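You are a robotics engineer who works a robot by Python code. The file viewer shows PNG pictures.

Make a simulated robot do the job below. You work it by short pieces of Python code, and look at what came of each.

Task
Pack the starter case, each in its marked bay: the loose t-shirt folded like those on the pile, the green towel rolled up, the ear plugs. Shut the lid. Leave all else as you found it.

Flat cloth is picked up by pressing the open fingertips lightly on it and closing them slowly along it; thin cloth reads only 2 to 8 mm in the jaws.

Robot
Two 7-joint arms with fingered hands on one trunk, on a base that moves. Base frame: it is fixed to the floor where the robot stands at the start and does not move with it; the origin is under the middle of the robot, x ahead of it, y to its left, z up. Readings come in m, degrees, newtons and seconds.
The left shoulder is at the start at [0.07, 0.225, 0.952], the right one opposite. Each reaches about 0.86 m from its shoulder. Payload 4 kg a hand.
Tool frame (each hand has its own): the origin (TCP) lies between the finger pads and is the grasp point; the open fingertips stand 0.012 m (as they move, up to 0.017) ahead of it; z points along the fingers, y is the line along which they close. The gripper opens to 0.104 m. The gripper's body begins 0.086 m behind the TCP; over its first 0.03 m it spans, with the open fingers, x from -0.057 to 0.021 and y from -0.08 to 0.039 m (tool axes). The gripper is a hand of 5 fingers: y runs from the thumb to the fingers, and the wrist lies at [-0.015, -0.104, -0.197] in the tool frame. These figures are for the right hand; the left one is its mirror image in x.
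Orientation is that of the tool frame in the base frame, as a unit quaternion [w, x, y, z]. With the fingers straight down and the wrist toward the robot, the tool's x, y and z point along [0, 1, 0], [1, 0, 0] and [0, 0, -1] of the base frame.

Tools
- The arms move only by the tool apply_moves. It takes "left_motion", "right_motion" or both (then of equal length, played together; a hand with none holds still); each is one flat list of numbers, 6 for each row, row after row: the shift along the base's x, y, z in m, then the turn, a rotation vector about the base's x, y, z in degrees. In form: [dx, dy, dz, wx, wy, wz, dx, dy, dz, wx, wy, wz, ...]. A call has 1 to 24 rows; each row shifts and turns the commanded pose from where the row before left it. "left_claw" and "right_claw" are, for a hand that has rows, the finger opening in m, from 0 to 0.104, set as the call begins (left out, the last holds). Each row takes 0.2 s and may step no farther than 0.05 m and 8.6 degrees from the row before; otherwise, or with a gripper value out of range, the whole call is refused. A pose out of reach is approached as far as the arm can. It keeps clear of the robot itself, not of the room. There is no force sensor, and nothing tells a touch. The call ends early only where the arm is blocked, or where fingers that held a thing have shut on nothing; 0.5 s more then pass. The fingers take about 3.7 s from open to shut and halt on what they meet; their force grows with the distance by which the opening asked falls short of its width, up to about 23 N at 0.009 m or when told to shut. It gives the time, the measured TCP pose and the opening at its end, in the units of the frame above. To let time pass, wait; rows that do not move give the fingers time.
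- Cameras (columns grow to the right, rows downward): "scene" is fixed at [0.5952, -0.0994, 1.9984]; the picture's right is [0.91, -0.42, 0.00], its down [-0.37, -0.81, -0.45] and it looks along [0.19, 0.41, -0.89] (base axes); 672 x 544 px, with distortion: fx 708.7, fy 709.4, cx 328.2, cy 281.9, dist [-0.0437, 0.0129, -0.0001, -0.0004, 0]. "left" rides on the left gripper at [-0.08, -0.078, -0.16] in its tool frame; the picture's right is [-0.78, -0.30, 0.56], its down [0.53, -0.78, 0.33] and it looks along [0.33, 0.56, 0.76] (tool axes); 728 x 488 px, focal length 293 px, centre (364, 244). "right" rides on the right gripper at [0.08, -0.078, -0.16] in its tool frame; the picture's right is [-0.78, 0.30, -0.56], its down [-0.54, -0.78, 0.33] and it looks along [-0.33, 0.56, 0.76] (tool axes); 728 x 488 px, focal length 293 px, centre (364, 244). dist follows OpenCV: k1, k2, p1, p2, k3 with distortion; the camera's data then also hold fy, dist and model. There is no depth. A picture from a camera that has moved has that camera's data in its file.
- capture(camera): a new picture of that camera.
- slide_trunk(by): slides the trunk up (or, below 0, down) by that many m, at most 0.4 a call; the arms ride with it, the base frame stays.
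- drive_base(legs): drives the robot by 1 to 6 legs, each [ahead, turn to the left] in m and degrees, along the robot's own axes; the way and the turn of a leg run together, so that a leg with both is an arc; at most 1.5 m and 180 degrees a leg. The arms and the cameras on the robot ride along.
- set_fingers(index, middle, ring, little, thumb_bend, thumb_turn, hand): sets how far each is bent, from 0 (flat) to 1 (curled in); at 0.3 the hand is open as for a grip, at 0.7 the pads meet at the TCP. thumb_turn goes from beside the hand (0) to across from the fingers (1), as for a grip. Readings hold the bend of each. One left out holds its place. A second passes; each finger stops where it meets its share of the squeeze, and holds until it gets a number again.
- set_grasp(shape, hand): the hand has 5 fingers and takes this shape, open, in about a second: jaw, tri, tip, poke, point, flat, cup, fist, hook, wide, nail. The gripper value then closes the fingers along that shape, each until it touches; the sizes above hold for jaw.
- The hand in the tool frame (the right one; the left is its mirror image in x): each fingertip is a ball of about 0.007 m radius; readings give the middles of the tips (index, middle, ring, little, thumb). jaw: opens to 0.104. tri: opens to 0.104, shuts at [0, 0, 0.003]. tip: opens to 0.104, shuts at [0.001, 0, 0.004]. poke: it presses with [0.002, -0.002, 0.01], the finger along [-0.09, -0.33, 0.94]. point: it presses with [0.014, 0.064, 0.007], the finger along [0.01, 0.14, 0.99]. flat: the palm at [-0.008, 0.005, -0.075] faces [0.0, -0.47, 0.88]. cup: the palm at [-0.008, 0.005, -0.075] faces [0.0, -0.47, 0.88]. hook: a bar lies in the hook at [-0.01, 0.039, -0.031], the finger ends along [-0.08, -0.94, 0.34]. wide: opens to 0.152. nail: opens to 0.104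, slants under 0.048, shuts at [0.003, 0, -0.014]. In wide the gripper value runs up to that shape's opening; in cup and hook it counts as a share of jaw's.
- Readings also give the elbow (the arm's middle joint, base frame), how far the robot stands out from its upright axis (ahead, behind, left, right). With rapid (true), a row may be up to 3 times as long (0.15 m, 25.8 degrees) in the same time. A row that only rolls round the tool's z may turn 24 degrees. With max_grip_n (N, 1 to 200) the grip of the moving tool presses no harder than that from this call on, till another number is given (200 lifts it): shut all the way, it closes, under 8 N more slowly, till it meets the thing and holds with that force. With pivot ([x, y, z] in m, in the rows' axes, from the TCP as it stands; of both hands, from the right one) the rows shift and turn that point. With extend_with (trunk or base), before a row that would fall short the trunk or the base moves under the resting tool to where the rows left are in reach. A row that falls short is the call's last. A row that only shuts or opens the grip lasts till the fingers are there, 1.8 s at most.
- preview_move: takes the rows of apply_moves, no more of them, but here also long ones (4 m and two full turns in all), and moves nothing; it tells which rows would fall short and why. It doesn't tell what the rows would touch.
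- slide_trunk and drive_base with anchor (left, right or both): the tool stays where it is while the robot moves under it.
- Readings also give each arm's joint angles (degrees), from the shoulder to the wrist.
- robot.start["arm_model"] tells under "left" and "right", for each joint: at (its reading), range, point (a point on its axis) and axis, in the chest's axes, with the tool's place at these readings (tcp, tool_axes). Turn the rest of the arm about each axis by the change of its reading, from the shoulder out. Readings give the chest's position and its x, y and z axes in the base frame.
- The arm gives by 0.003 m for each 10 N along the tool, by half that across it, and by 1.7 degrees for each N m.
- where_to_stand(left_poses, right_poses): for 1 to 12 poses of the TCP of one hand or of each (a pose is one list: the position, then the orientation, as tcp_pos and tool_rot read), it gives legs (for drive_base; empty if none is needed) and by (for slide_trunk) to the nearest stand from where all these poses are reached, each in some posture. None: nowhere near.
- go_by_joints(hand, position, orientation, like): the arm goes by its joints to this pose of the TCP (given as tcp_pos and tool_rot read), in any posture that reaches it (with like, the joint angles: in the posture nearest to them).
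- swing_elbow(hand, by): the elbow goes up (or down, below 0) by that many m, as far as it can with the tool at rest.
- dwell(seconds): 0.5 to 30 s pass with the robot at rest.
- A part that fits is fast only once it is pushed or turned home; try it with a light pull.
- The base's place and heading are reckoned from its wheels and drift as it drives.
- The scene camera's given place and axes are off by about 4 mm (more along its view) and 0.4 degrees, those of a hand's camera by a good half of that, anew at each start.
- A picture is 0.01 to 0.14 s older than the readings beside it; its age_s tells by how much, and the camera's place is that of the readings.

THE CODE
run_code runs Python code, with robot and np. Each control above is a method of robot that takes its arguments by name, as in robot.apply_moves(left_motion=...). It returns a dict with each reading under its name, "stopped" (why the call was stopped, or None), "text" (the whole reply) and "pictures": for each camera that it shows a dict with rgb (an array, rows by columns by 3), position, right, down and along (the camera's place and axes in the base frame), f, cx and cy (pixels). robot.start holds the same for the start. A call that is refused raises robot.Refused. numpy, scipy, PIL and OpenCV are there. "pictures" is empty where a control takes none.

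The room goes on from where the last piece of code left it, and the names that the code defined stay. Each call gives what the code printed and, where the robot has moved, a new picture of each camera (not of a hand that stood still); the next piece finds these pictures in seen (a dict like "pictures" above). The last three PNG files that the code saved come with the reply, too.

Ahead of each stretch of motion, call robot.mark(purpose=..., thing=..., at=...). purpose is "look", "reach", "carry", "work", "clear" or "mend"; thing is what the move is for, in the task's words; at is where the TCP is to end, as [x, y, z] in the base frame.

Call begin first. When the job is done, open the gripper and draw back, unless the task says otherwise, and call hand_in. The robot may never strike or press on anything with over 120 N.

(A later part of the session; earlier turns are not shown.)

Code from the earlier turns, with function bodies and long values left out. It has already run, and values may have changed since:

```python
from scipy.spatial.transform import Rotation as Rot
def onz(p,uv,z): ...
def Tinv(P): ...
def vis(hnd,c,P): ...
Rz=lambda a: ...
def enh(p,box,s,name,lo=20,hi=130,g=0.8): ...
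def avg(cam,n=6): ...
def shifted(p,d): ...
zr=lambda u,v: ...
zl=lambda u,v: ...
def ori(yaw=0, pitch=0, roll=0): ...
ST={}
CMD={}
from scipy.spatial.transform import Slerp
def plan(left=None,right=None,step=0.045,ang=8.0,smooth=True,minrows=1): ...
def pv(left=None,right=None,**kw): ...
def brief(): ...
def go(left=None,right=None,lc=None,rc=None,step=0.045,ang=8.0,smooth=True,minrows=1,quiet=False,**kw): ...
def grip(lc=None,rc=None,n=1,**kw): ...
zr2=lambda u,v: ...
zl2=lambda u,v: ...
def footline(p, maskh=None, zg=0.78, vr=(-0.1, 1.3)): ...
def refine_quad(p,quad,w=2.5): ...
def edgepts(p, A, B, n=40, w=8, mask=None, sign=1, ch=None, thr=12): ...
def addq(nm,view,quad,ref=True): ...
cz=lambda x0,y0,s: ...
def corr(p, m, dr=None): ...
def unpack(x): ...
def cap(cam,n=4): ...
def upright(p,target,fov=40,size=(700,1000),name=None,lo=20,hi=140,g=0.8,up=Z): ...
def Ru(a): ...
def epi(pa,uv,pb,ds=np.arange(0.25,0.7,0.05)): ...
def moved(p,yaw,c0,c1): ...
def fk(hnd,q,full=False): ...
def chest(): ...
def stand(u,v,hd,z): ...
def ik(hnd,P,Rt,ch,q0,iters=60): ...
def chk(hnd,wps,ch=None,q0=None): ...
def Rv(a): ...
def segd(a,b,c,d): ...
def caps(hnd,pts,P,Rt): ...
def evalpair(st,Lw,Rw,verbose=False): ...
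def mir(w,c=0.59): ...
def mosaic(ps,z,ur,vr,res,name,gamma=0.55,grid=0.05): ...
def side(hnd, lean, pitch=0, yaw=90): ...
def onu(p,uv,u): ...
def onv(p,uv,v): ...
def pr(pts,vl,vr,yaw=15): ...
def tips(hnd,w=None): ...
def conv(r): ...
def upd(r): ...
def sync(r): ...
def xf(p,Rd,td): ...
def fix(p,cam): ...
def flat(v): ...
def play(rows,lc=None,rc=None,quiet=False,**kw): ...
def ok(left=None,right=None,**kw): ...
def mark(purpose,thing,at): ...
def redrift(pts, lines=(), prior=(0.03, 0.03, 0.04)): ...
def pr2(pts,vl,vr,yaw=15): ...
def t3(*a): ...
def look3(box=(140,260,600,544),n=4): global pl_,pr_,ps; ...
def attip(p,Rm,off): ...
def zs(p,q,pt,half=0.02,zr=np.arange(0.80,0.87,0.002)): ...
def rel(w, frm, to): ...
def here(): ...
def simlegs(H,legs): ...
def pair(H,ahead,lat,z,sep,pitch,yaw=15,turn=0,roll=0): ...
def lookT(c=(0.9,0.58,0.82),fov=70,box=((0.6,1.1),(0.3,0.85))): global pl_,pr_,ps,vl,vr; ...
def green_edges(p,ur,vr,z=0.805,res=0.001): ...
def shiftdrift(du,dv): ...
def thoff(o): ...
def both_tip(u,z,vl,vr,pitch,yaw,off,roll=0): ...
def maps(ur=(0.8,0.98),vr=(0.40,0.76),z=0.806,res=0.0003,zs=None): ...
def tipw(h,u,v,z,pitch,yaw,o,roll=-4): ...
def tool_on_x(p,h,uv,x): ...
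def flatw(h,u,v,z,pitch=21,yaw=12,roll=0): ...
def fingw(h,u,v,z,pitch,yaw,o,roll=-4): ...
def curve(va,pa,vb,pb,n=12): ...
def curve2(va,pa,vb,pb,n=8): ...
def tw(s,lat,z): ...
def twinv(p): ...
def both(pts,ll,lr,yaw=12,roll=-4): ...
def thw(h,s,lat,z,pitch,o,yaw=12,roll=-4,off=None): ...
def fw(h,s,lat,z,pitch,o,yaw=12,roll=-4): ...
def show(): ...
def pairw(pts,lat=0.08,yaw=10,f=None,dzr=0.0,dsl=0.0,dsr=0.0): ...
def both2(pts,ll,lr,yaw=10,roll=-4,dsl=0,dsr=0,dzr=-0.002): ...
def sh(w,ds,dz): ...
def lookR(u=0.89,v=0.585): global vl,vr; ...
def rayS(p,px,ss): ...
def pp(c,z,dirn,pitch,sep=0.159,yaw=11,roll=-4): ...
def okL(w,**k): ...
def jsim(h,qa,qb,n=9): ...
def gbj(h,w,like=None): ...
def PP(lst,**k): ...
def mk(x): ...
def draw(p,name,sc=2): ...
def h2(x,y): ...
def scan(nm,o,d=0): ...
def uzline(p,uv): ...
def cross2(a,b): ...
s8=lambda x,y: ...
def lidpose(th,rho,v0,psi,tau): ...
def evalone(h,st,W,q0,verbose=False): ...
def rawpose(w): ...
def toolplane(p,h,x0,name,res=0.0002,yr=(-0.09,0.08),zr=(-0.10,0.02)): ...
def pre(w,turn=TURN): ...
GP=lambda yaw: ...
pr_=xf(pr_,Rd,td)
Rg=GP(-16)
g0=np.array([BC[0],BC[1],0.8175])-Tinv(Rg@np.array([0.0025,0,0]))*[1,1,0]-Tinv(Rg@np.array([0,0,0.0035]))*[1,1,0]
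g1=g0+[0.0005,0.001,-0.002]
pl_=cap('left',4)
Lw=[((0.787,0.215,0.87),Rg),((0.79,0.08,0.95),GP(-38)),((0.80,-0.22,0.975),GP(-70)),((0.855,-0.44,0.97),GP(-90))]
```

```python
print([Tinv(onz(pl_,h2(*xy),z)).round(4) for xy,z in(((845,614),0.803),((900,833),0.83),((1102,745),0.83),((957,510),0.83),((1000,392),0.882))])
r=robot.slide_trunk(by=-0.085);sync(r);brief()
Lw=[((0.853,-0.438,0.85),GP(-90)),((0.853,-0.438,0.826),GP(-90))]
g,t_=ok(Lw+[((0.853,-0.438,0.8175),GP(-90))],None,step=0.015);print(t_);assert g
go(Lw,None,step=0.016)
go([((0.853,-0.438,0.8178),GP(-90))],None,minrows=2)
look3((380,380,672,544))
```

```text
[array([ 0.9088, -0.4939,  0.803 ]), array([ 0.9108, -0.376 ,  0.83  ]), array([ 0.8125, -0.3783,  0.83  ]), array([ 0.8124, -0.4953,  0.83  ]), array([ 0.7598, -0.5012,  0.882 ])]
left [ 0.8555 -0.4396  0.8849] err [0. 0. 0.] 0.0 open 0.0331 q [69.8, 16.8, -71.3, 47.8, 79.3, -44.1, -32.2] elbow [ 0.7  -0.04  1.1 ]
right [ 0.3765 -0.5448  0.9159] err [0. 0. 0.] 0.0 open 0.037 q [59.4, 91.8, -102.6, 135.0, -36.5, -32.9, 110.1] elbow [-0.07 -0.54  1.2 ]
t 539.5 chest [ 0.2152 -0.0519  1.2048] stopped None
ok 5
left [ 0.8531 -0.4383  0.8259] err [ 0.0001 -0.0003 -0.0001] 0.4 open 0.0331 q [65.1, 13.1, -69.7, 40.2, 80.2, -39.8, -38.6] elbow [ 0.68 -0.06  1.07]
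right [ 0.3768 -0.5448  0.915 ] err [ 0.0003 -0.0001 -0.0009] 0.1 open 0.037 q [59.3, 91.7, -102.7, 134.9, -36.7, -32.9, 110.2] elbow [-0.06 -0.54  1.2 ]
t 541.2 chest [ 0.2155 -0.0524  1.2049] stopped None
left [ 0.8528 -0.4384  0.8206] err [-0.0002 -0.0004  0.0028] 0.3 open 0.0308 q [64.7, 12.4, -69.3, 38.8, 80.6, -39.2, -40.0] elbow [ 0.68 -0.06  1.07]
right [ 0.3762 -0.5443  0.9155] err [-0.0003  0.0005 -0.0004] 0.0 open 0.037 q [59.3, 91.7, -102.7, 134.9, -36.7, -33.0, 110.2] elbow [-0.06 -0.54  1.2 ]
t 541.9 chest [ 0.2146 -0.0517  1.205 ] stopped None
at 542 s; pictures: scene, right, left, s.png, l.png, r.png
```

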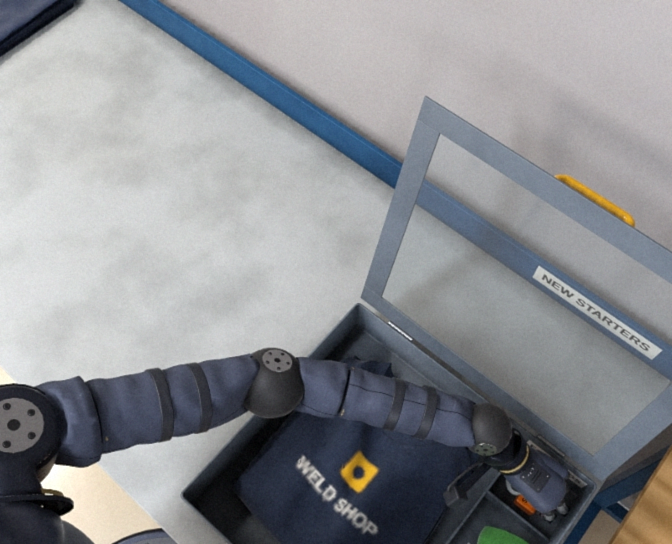

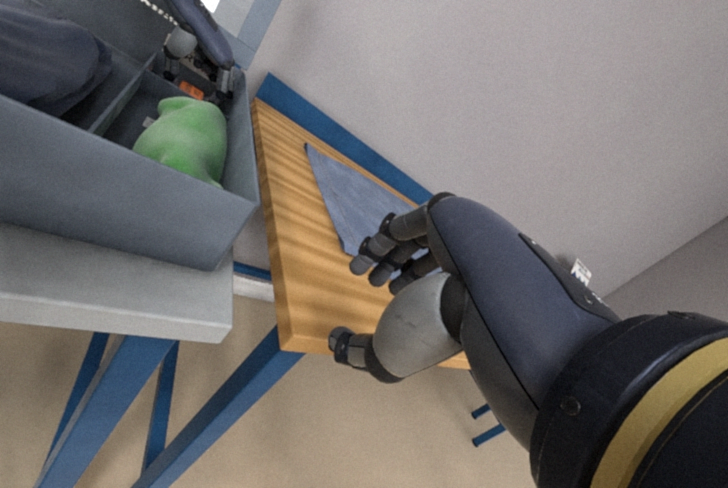

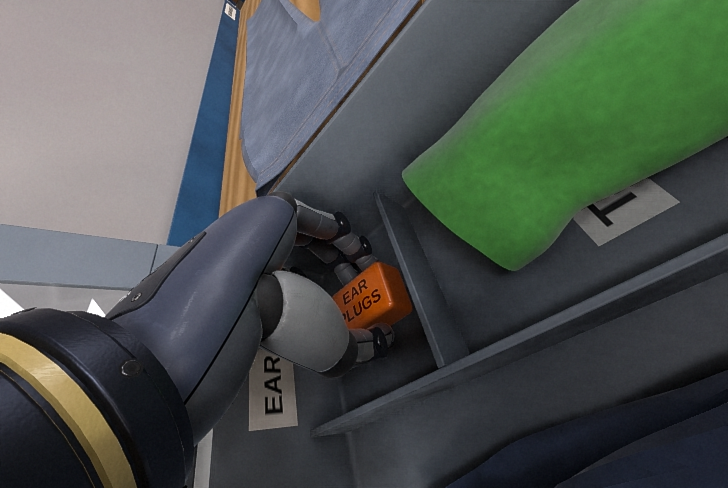

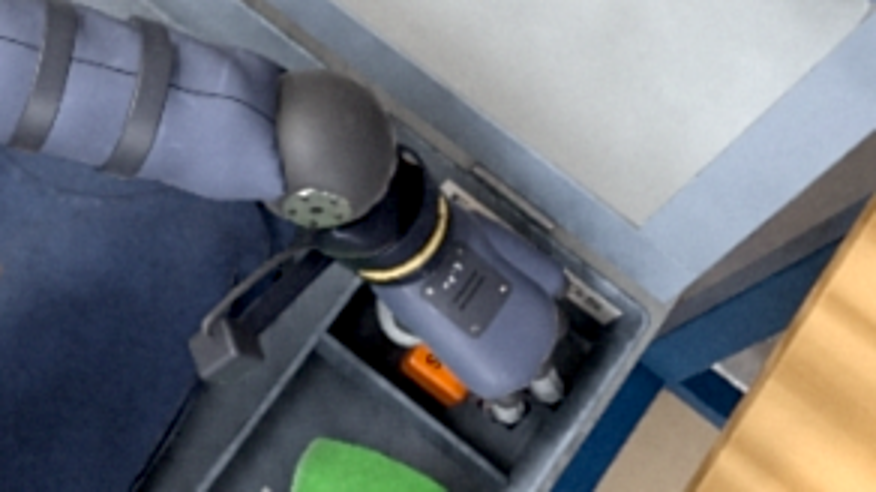

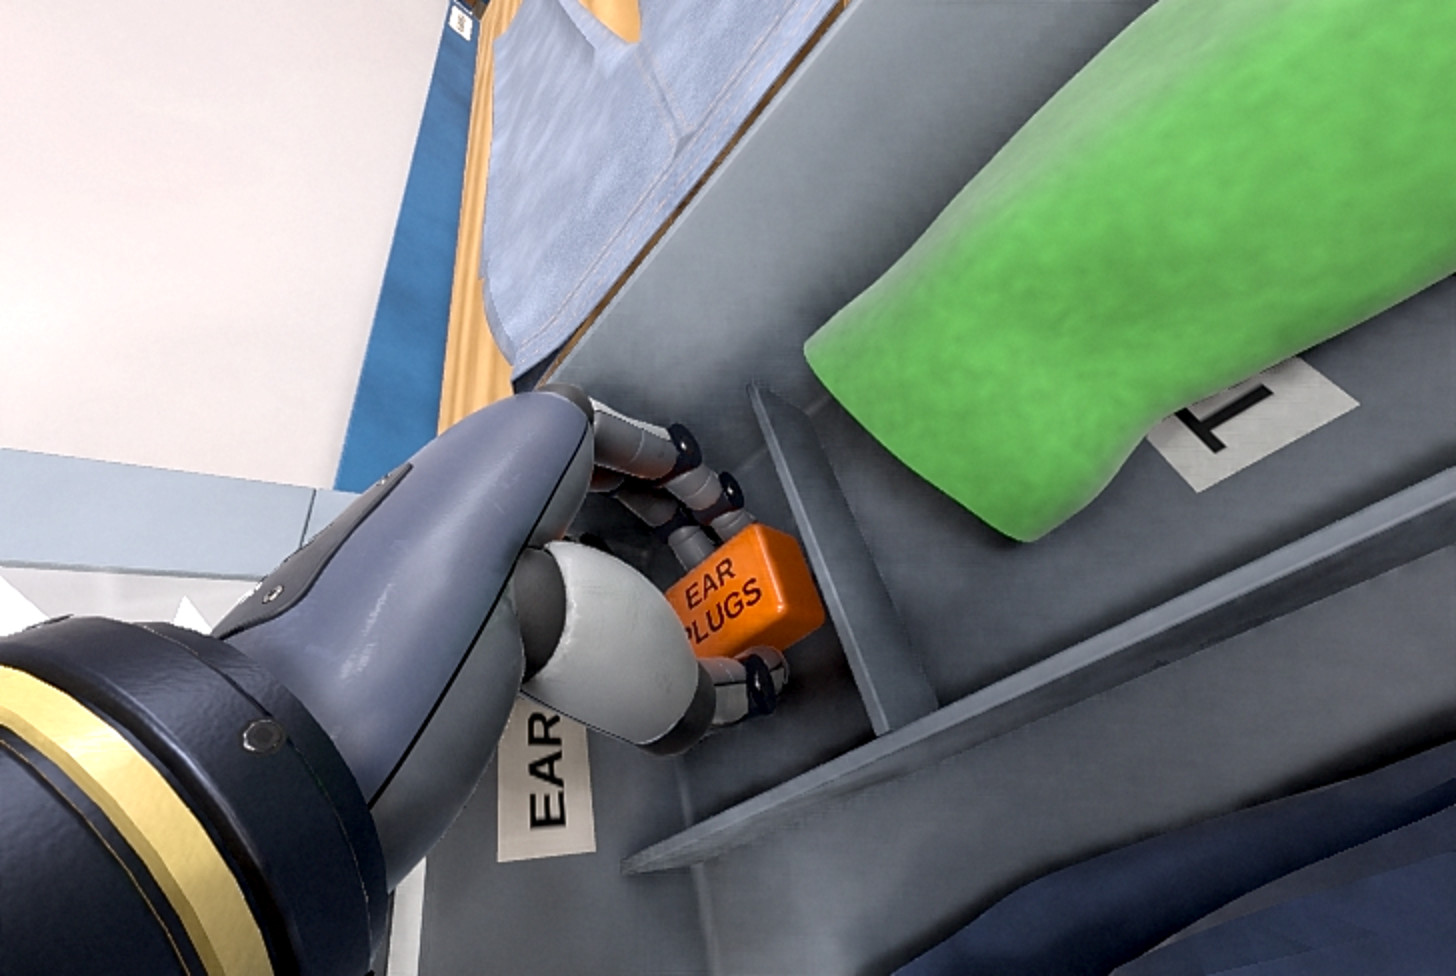

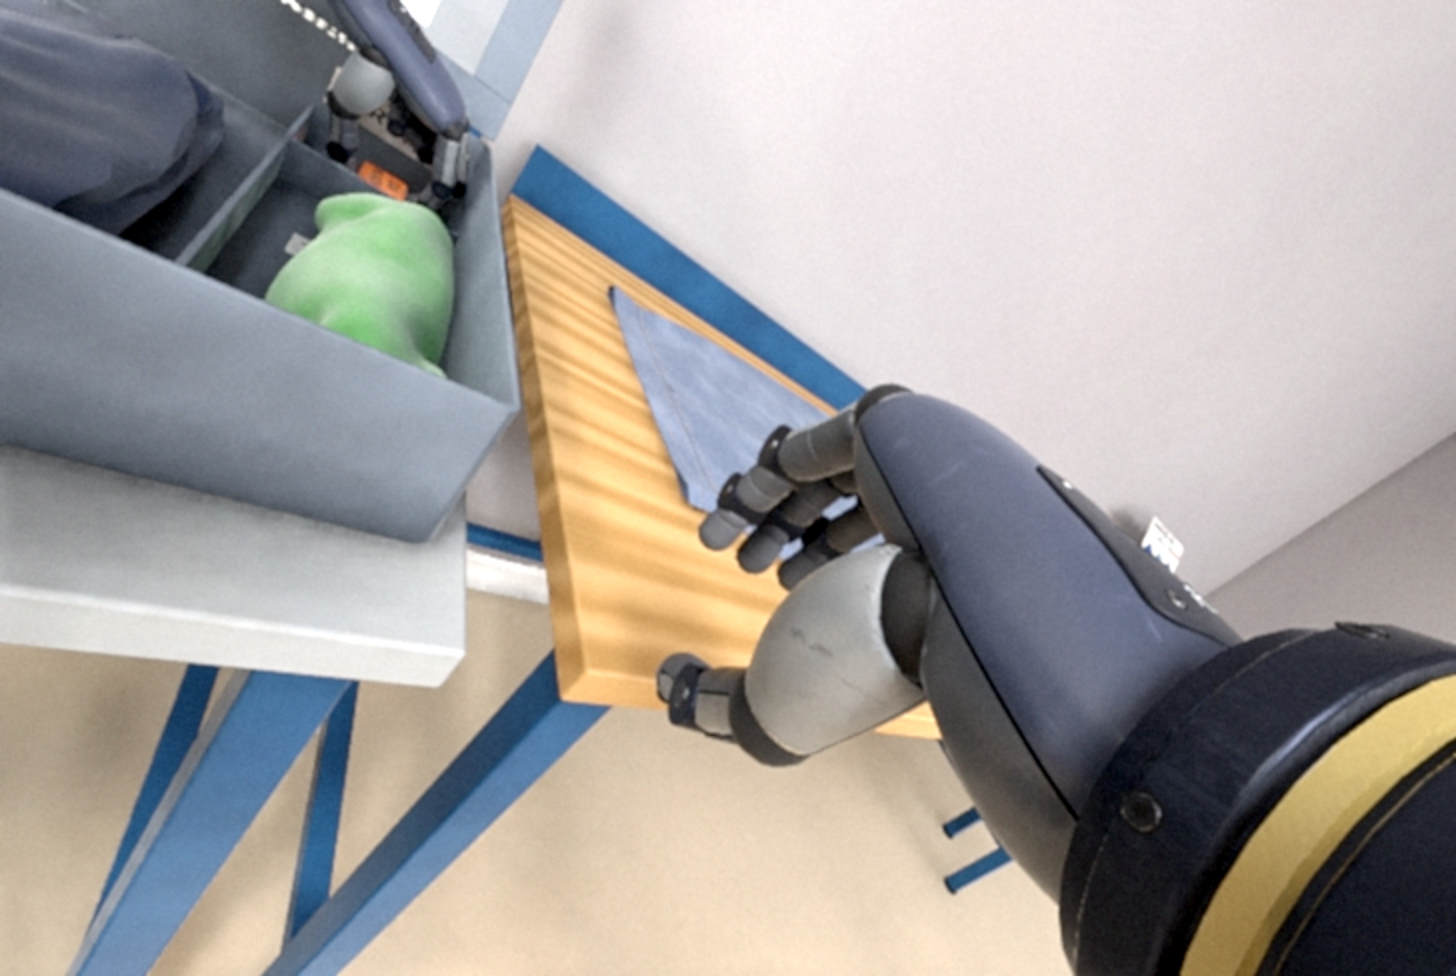

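```python
mark('clear','ear plugs',(0.853,-0.438,0.92))
go([((0.853,-0.438,0.8205),GP(-90))],None,lc=0.044,minrows=3,max_grip_n=10)
r=robot.slide_trunk(by=0.095);sync(r);brief()
look3((380,380,672,544))
```

```text
left [ 0.8528 -0.4377  0.8204] err [-0.0002  0.0003 -0.0001] 0.4 open 0.0439 q [64.6, 12.7, -69.4, 39.4, 80.3, -39.4, -39.5] elbow [ 0.68 -0.06  1.07]
right [ 0.3768 -0.5448  0.915 ] err [ 0.0003 -0.0001 -0.0009] 0.1 open 0.037 q [59.3, 91.7, -102.7, 134.9, -36.7, -32.9, 110.2] elbow [-0.06 -0.54  1.2 ]
t 543.8 chest [ 0.2154 -0.0524  1.2048] stopped None
left [ 0.8533 -0.4384  0.9146] err [0. 0. 0.] 0.0 open 0.0437 q [65.0, 12.7, -70.3, 39.2, 81.3, -39.1, -39.6] elbow [ 0.68 -0.06  1.17]
right [ 0.3771 -0.5454  1.0089] err [0. 0. 0.] 0.0 open 0.037 q [46.9, 91.7, -90.4, 134.9, -36.9, -33.1, 110.7] elbow [-0.06 -0.54  1.29]
t 545.5 chest [ 0.2156 -0.0528  1.299 ] stopped None
at 546 s; pictures: scene, right, left, s.png, l.png, r.png
```

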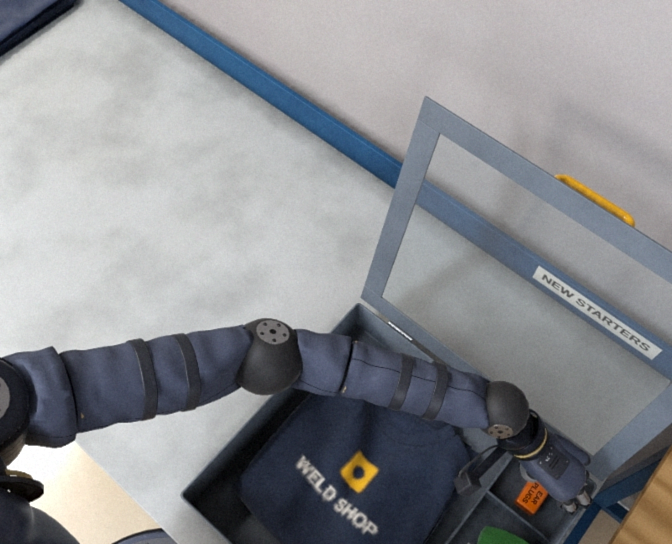

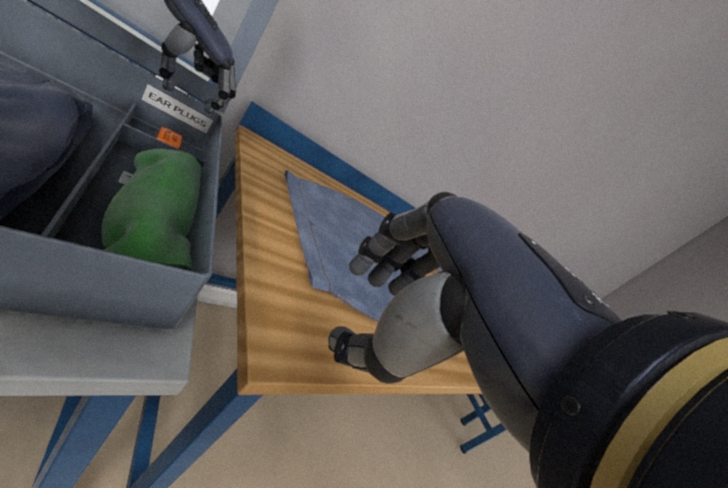

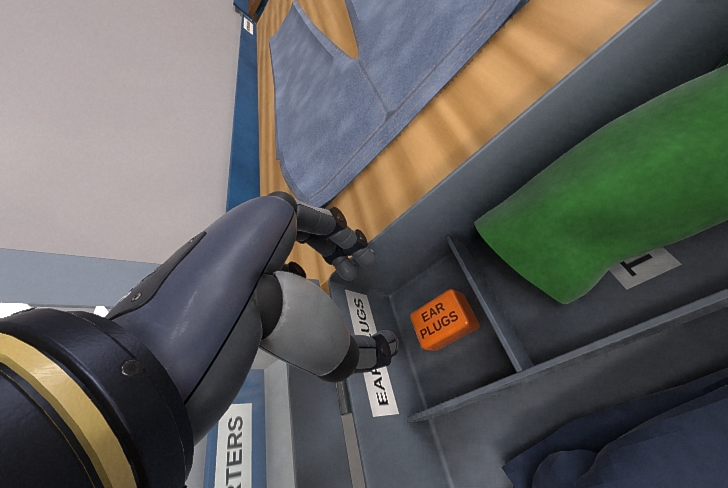

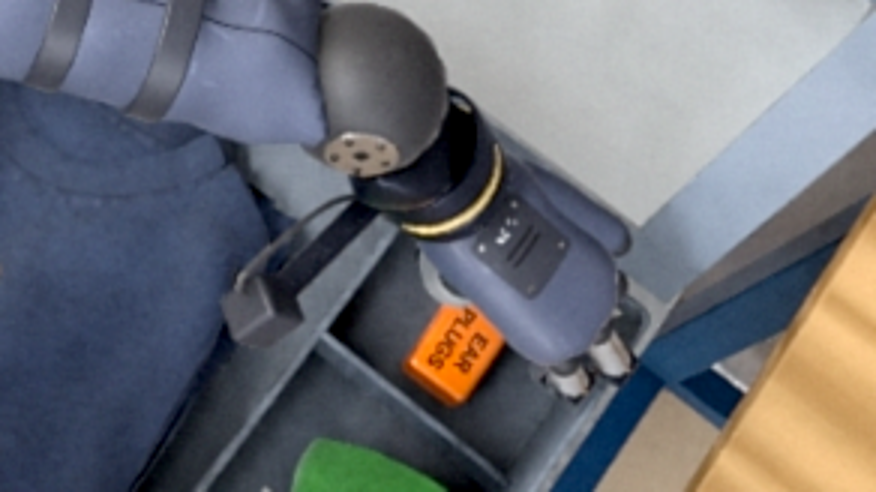

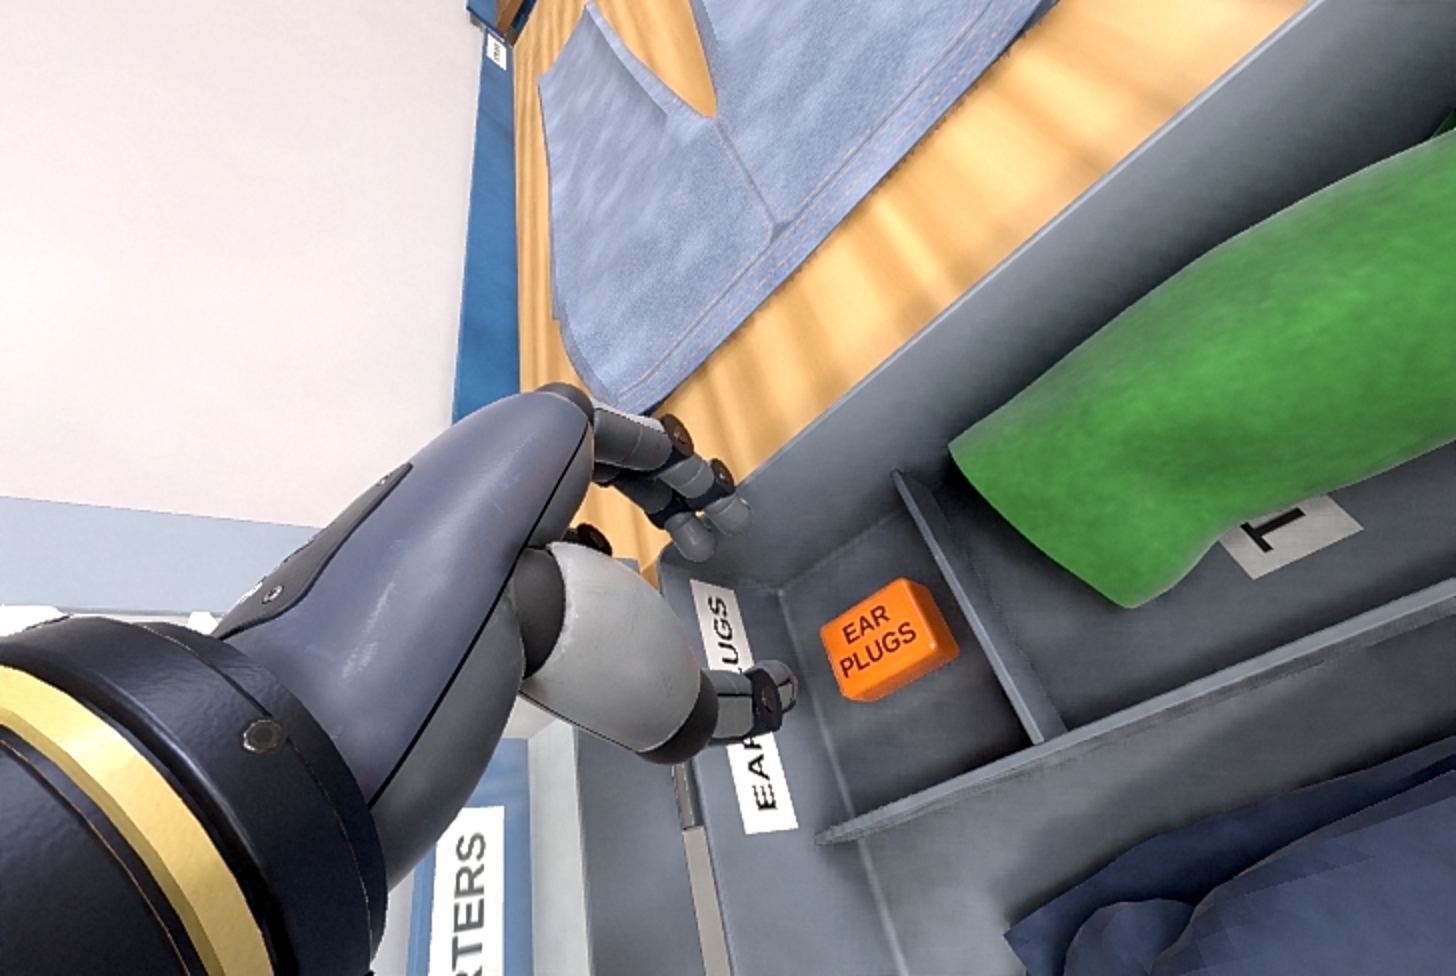

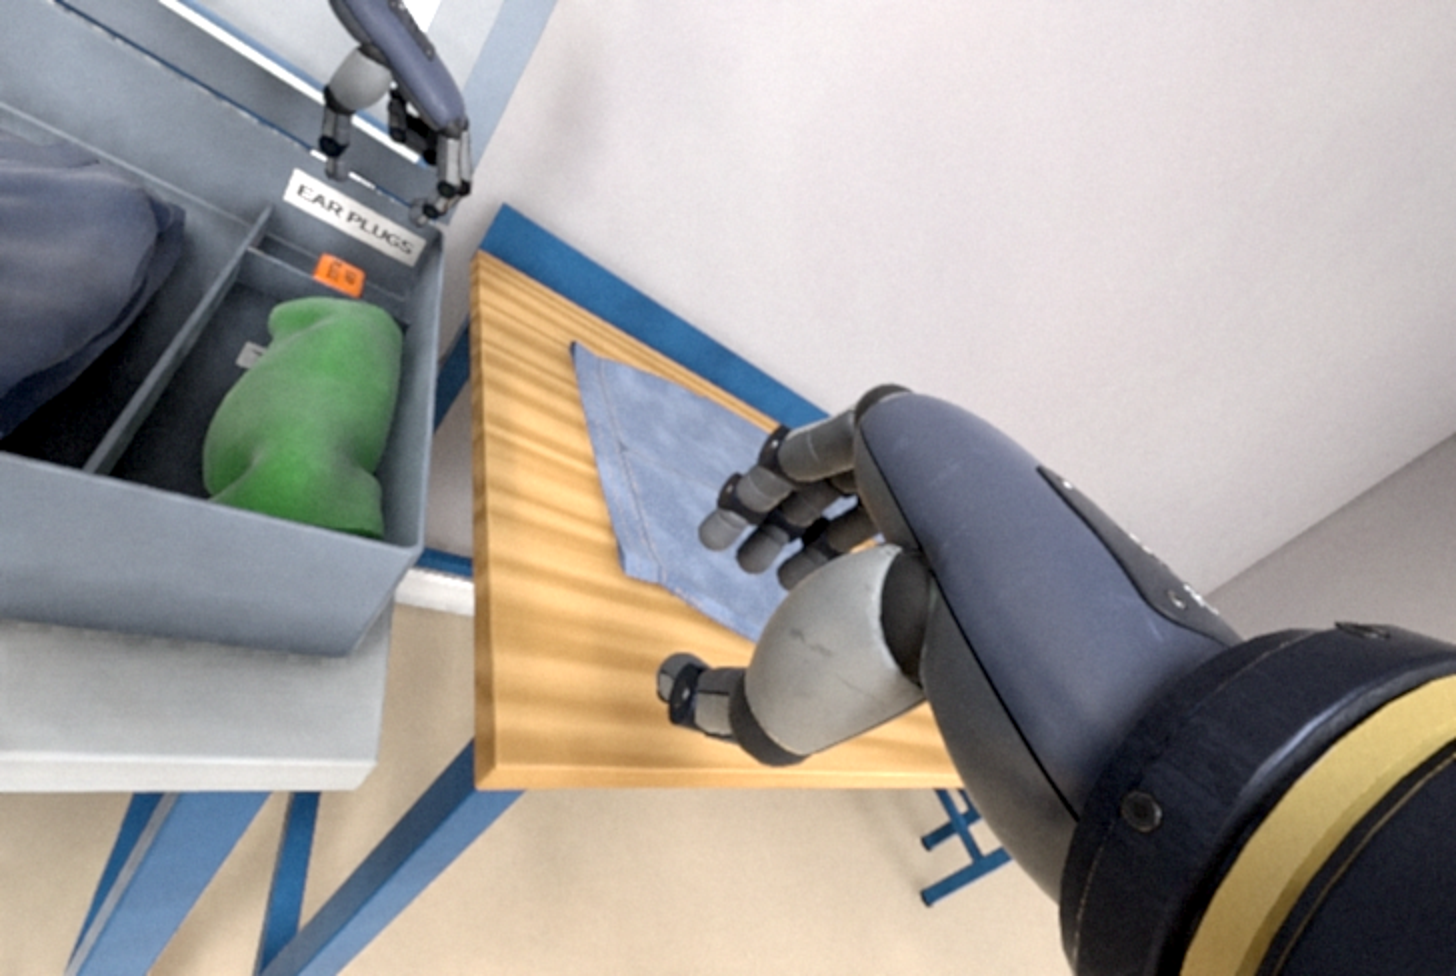

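```python
ps=cap('scene',12);pl_=cap('left',8)
enh(ps,(345,275,425,355),10,'s.png',15,200)
enh(pl_,(250,250,400,488),5,'l.png',10,150)
```

```text
at 546 s; pictures: s.png, l.png
```

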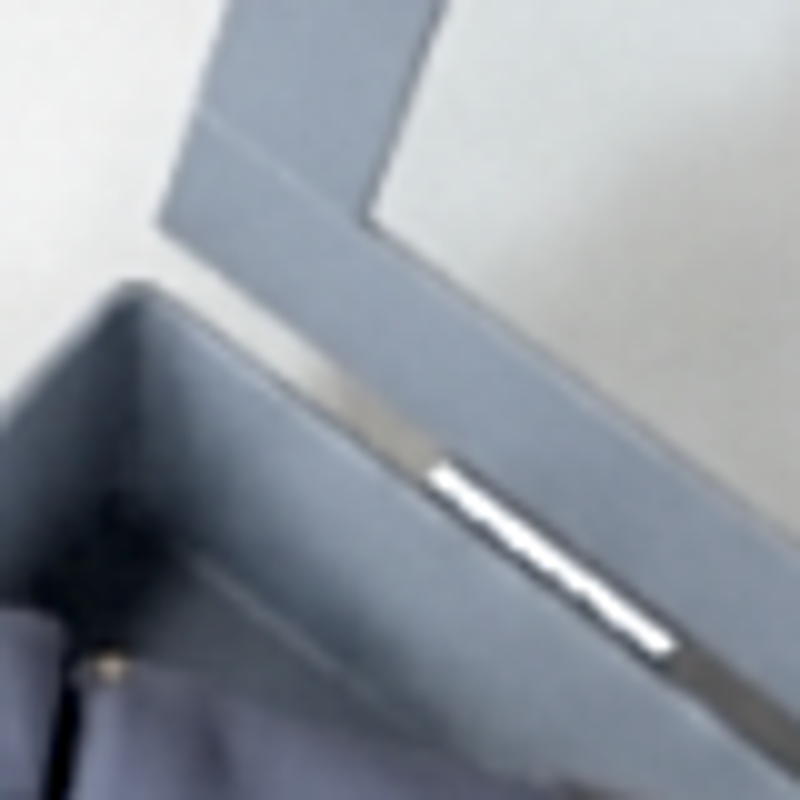

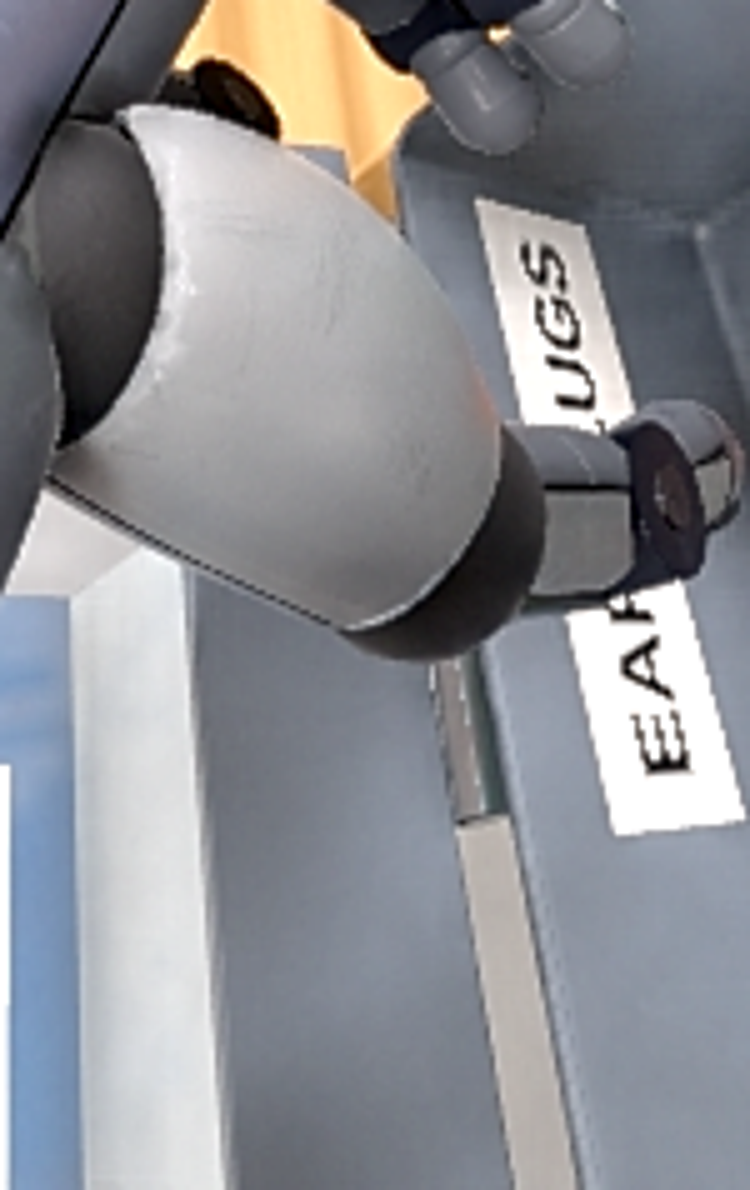

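```python
def slerpR(A,B,t): return Slerp([0,1],Rot.from_matrix([A,B]))(t).as_matrix()
def approach(rho,psi,tau0):
    pg=lidpose(104,rho,0.04,psi,tau0);R0_=CMD['left'][1]
    return [((0.83,-0.36,0.98),slerpR(R0_,pg[1],0.1)),((0.88,-0.09,1.13),slerpR(R0_,pg[1],0.6)),((pg[0][0]-0.06,0.035,pg[0][2]-0.02),slerpR(R0_,pg[1],0.92)),pg]
def swing(rho,psi,tau0,tau1,th0=104,th1=3,n=8,v0=-0.036): return [lidpose(th,rho,v0,psi,np.interp(th,[3,104],[tau1,tau0])) for th in np.linspace(th0,th1,n)]
for rho,psi,t0,t1 in((0.36,90,15,-25),(0.33,80,15,-25),(0.39,90,15,-25),(0.36,80,10,-25)):
    W=approach(rho,psi,t0)+swing(rho,psi,t0,t1)
    print(rho,psi,ok(W,None));print(evalone('left',here(),W,ST['left_joint angles'],rho==0.36 and psi==90)[:3])
```

```text
0.36 90 (True, 'ok 35')
[ 61.  36. -69.  76.  73. -39. -10.] 0.0 0.0 elbow [0.71 0.07 1.17] wrist [ 0.82 -0.22  1.15]
[-17.  80.   7. 105. 132. -15.  -2.] 0.0 0.0 elbow [0.61 0.34 1.24] wrist [0.82 0.11 1.2 ]
[-37.  67.  44. 101. 104. -22.  59.] 0.0 0.0 elbow [0.55 0.36 1.2 ] wrist [0.82 0.21 1.24]
[-27.  76.  34.  92. 100. -18.  76.] 0.0 0.0 elbow [0.59 0.35 1.23] wrist [0.86 0.2  1.26]
[-37.  91.  29.  96.  38.  -6. 152.] 0.003 0.7 elbow [0.63 0.33 1.3 ] wrist [0.86 0.13 1.26]
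[-33.  70.  34. 112.  37.  -6. 127.] 0.0 0.0 elbow [0.57 0.36 1.2 ] wrist [0.79 0.14 1.23]
[-44.  59.  39. 122.  46.   6. 100.] 0.0 0.1 elbow [0.51 0.37 1.17] wrist [0.73 0.15 1.19]
[-47.  47.  36. 127.  12.  20. 111.] 0.0 0.1 elbow [0.44 0.37 1.14] wrist [0.67 0.16 1.14]
[-50.  37.  30. 126.  -3.  37. 103.] 0.0 0.0 elbow [0.39 0.36 1.12] wrist [0.63 0.17 1.08]
[-49.  29.  24. 120. -16.  52.  91.] 0.0 0.0 elbow [0.35 0.34 1.1 ] wrist [0.6  0.18 1.02]
[-46.  23.  19. 111. -29.  65.  77.] 0.0 0.0 elbow [0.33 0.32 1.08] wrist [0.59 0.18 0.96]
[-41.  20.  15.  97. -38.  74.  59.] 0.0 0.0 elbow [0.33 0.29 1.05] wrist [0.58 0.19 0.89]
(np.float64(0.003), 16, np.float64(1.05))
0.33 80 (True, 'ok 33')
(np.float64(0.001), 8, np.float64(1.17))
0.39 90 (True, 'ok 36')
(np.float64(0.001), 12, np.float64(1.05))
0.36 80 (True, 'ok 34')
(np.float64(0.001), 11, np.float64(1.17))
at 546 s; pictures: scene
```

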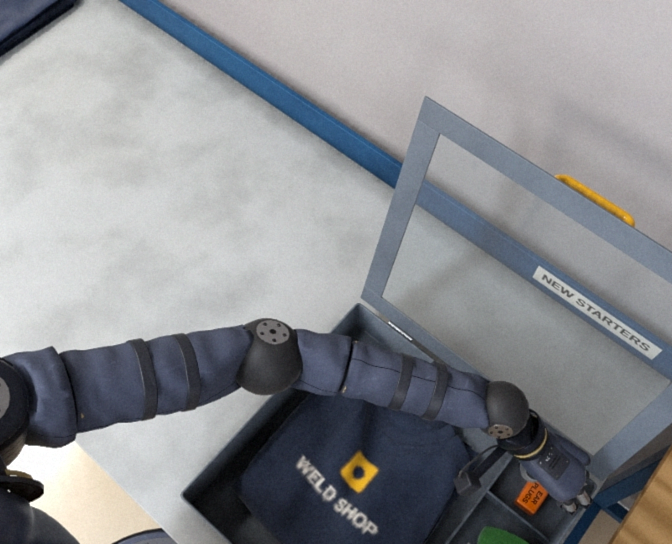

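```python
RHO,PSI,T0,T1=0.37,85,15,-25
W=approach(RHO,PSI,T0);print(ok(W,None,step=0.04,ang=6))
mark('reach','lid',lidpose(104,RHO,-0.036,PSI,T0)[0])
go(W,None,step=0.04,ang=6)
look3((330,60,560,330));draw(pl_,'l.png')
```

```text
(True, 'ok 23')
left [1.0172 0.0396 1.2433] err [ 0.0007 -0.0004 -0.0002] 0.5 open 0.0437 q [67.8, 96.6, -73.6, 91.2, 129.0, -11.0, 56.9] elbow [0.6  0.35 1.31]
right [ 0.3776 -0.5447  1.0097] err [0.0005 0.0007 0.0008] 0.2 open 0.037 q [41.0, 91.7, -84.6, 135.0, -37.1, -33.3, 110.9] elbow [-0.06 -0.54  1.29]
t 551.5 chest [ 0.2164 -0.0525  1.2996] stopped None
at 551 s; pictures: scene, left, s.png, r.png, l.png
```

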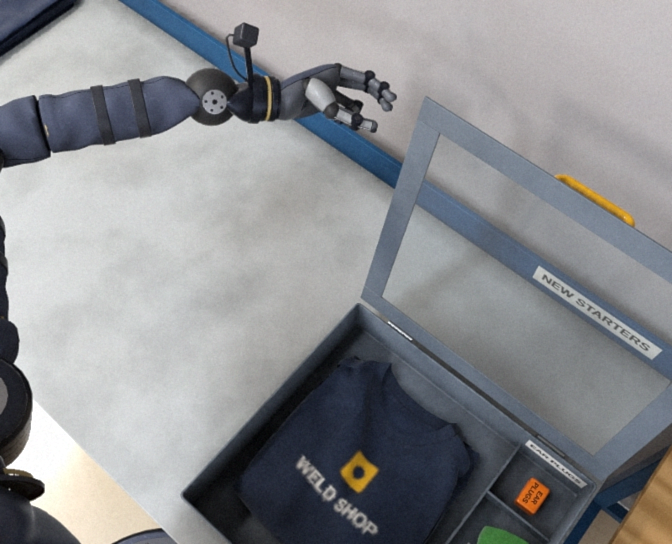

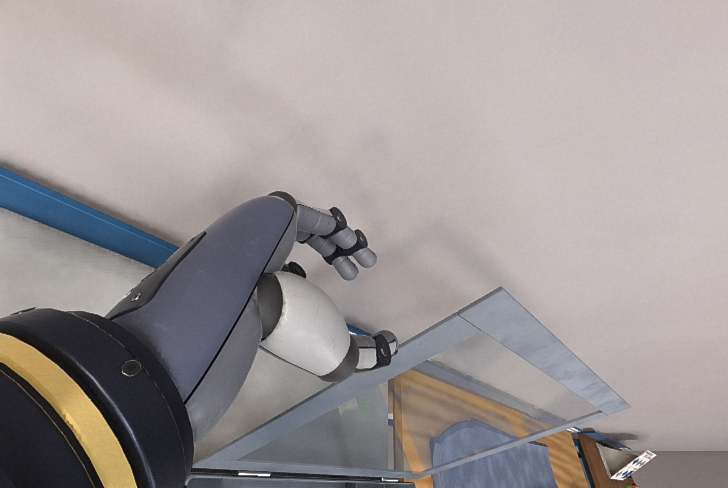

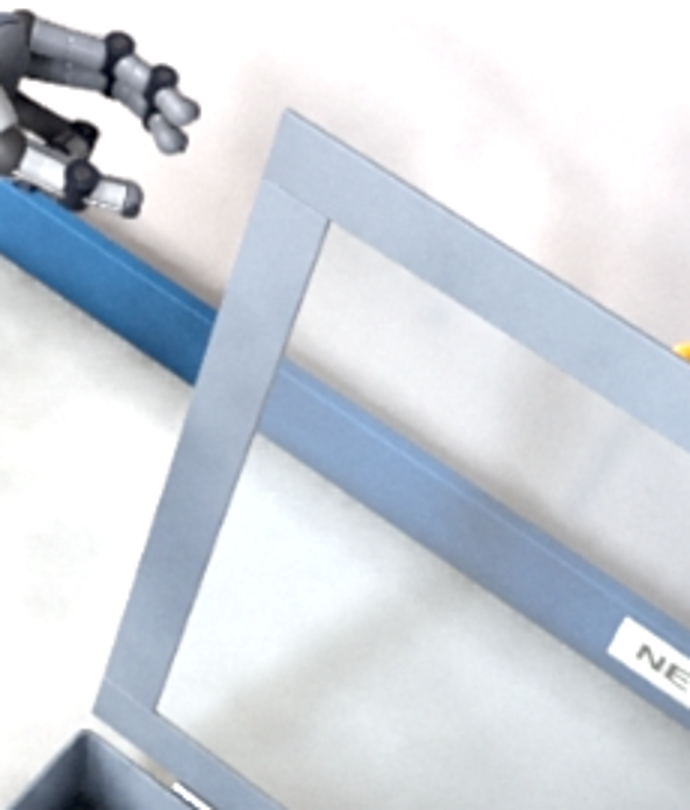

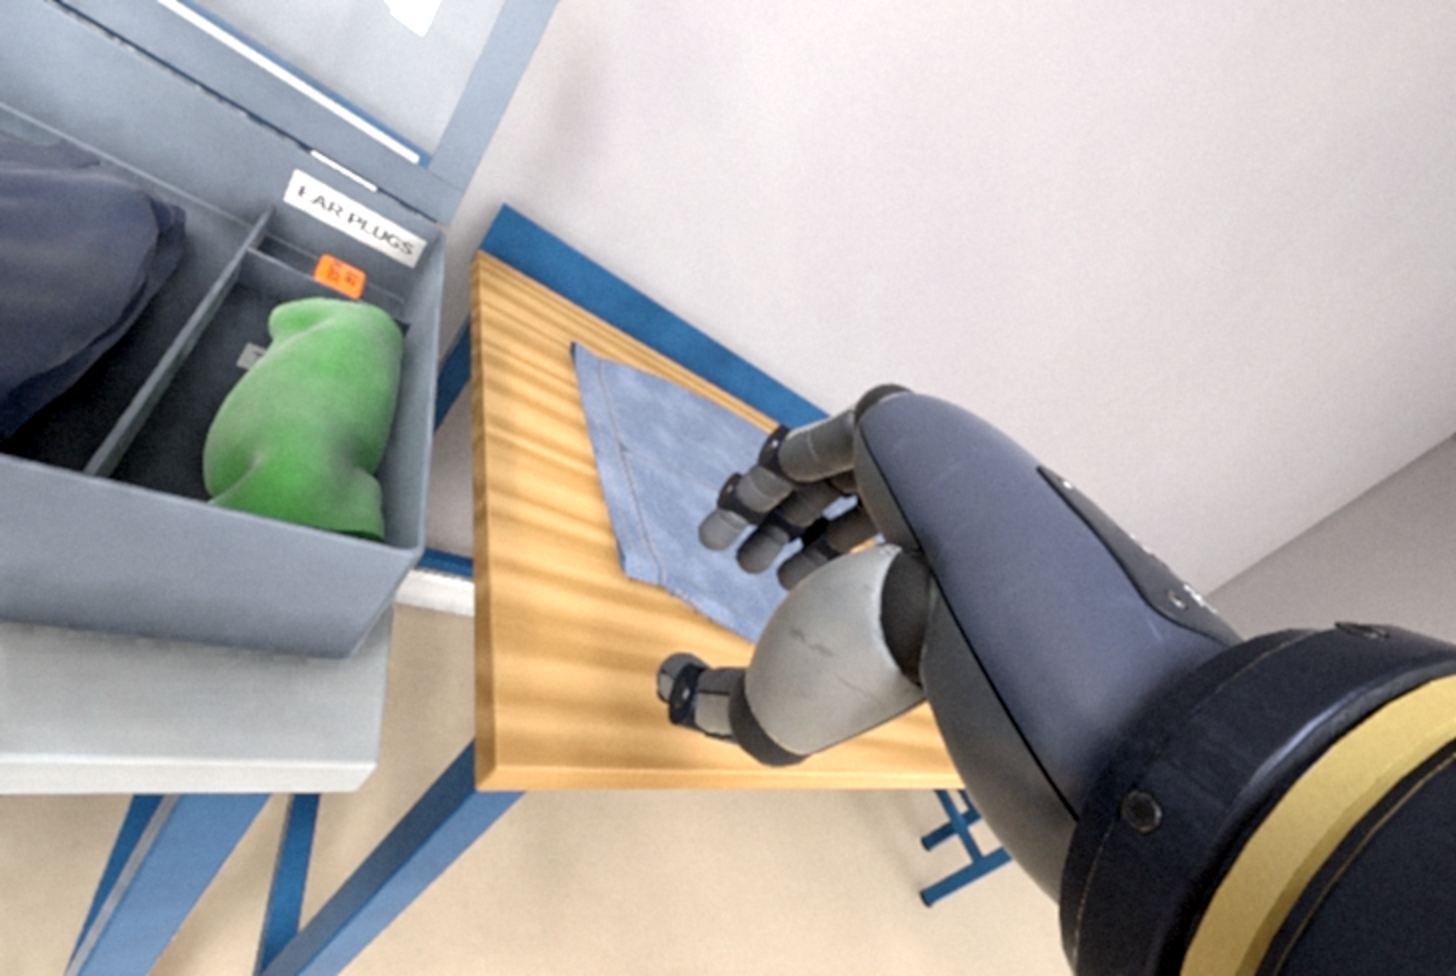

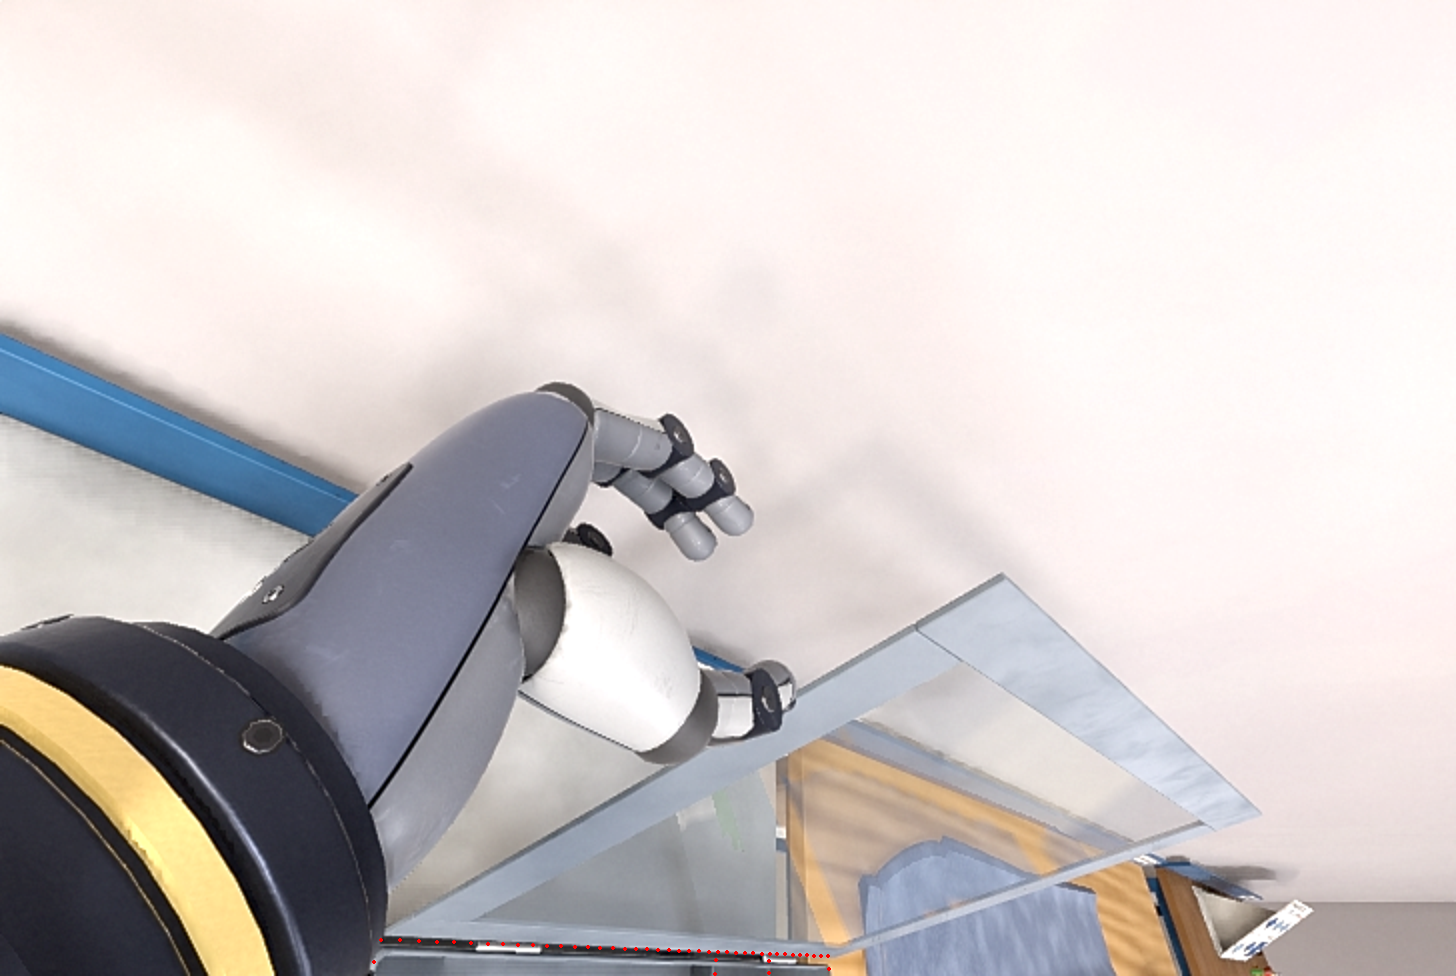

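```python
pl_=cap('left',10);ps=cap('scene',12)
a=enh(pl_,(180,448,300,488),10,'a.png',10,190);b=enh(pl_,(440,275,540,335),10,'b.png',10,220)
s10=lambda x,y:np.array((345+(x+.5)/10-.5,275+(y+.5)/10-.5));s3=lambda x,y:np.array((330+(x+.5)/3-.5,60+(y+.5)/3-.5))
print('TL',t3((pl_,h2(1001,578)),(ps,s3(287,110))))
print('BL',t3((pl_,h2(383,933)),(ps,s10(157,222))))
print('hinge',t3((pl_,h2(477,947)),(ps,s10(432,470))),t3((pl_,h2(541,949)),(ps,s10(675,647))))
print('joint',t3((pl_,h2(918,628)),(ps,s3(262,178))))
print('TR',Tinv(onv(pl_,h2(1261,815),-0.498)),'BR',Tinv(onv(pl_,h2(833,950),-0.498)))
```

```text
TL (array([ 1.028 , -0.0212,  1.3089]), [0.0025, 0.0025])
BL (array([ 0.9246, -0.019 ,  0.8938]), [0.0014, 0.0014])
hinge (array([ 0.9193, -0.0839,  0.8935]), [0.0014, 0.0014]) (array([ 0.92  , -0.1345,  0.8934]), [0.0021, 0.0021])
joint (array([ 1.0179, -0.0204,  1.276 ]), [0.0013, 0.0013])
TR [ 1.021  -0.498   1.3076] BR [ 0.9253 -0.498   0.8914]
at 551 s; pictures: a.png, b.png
```

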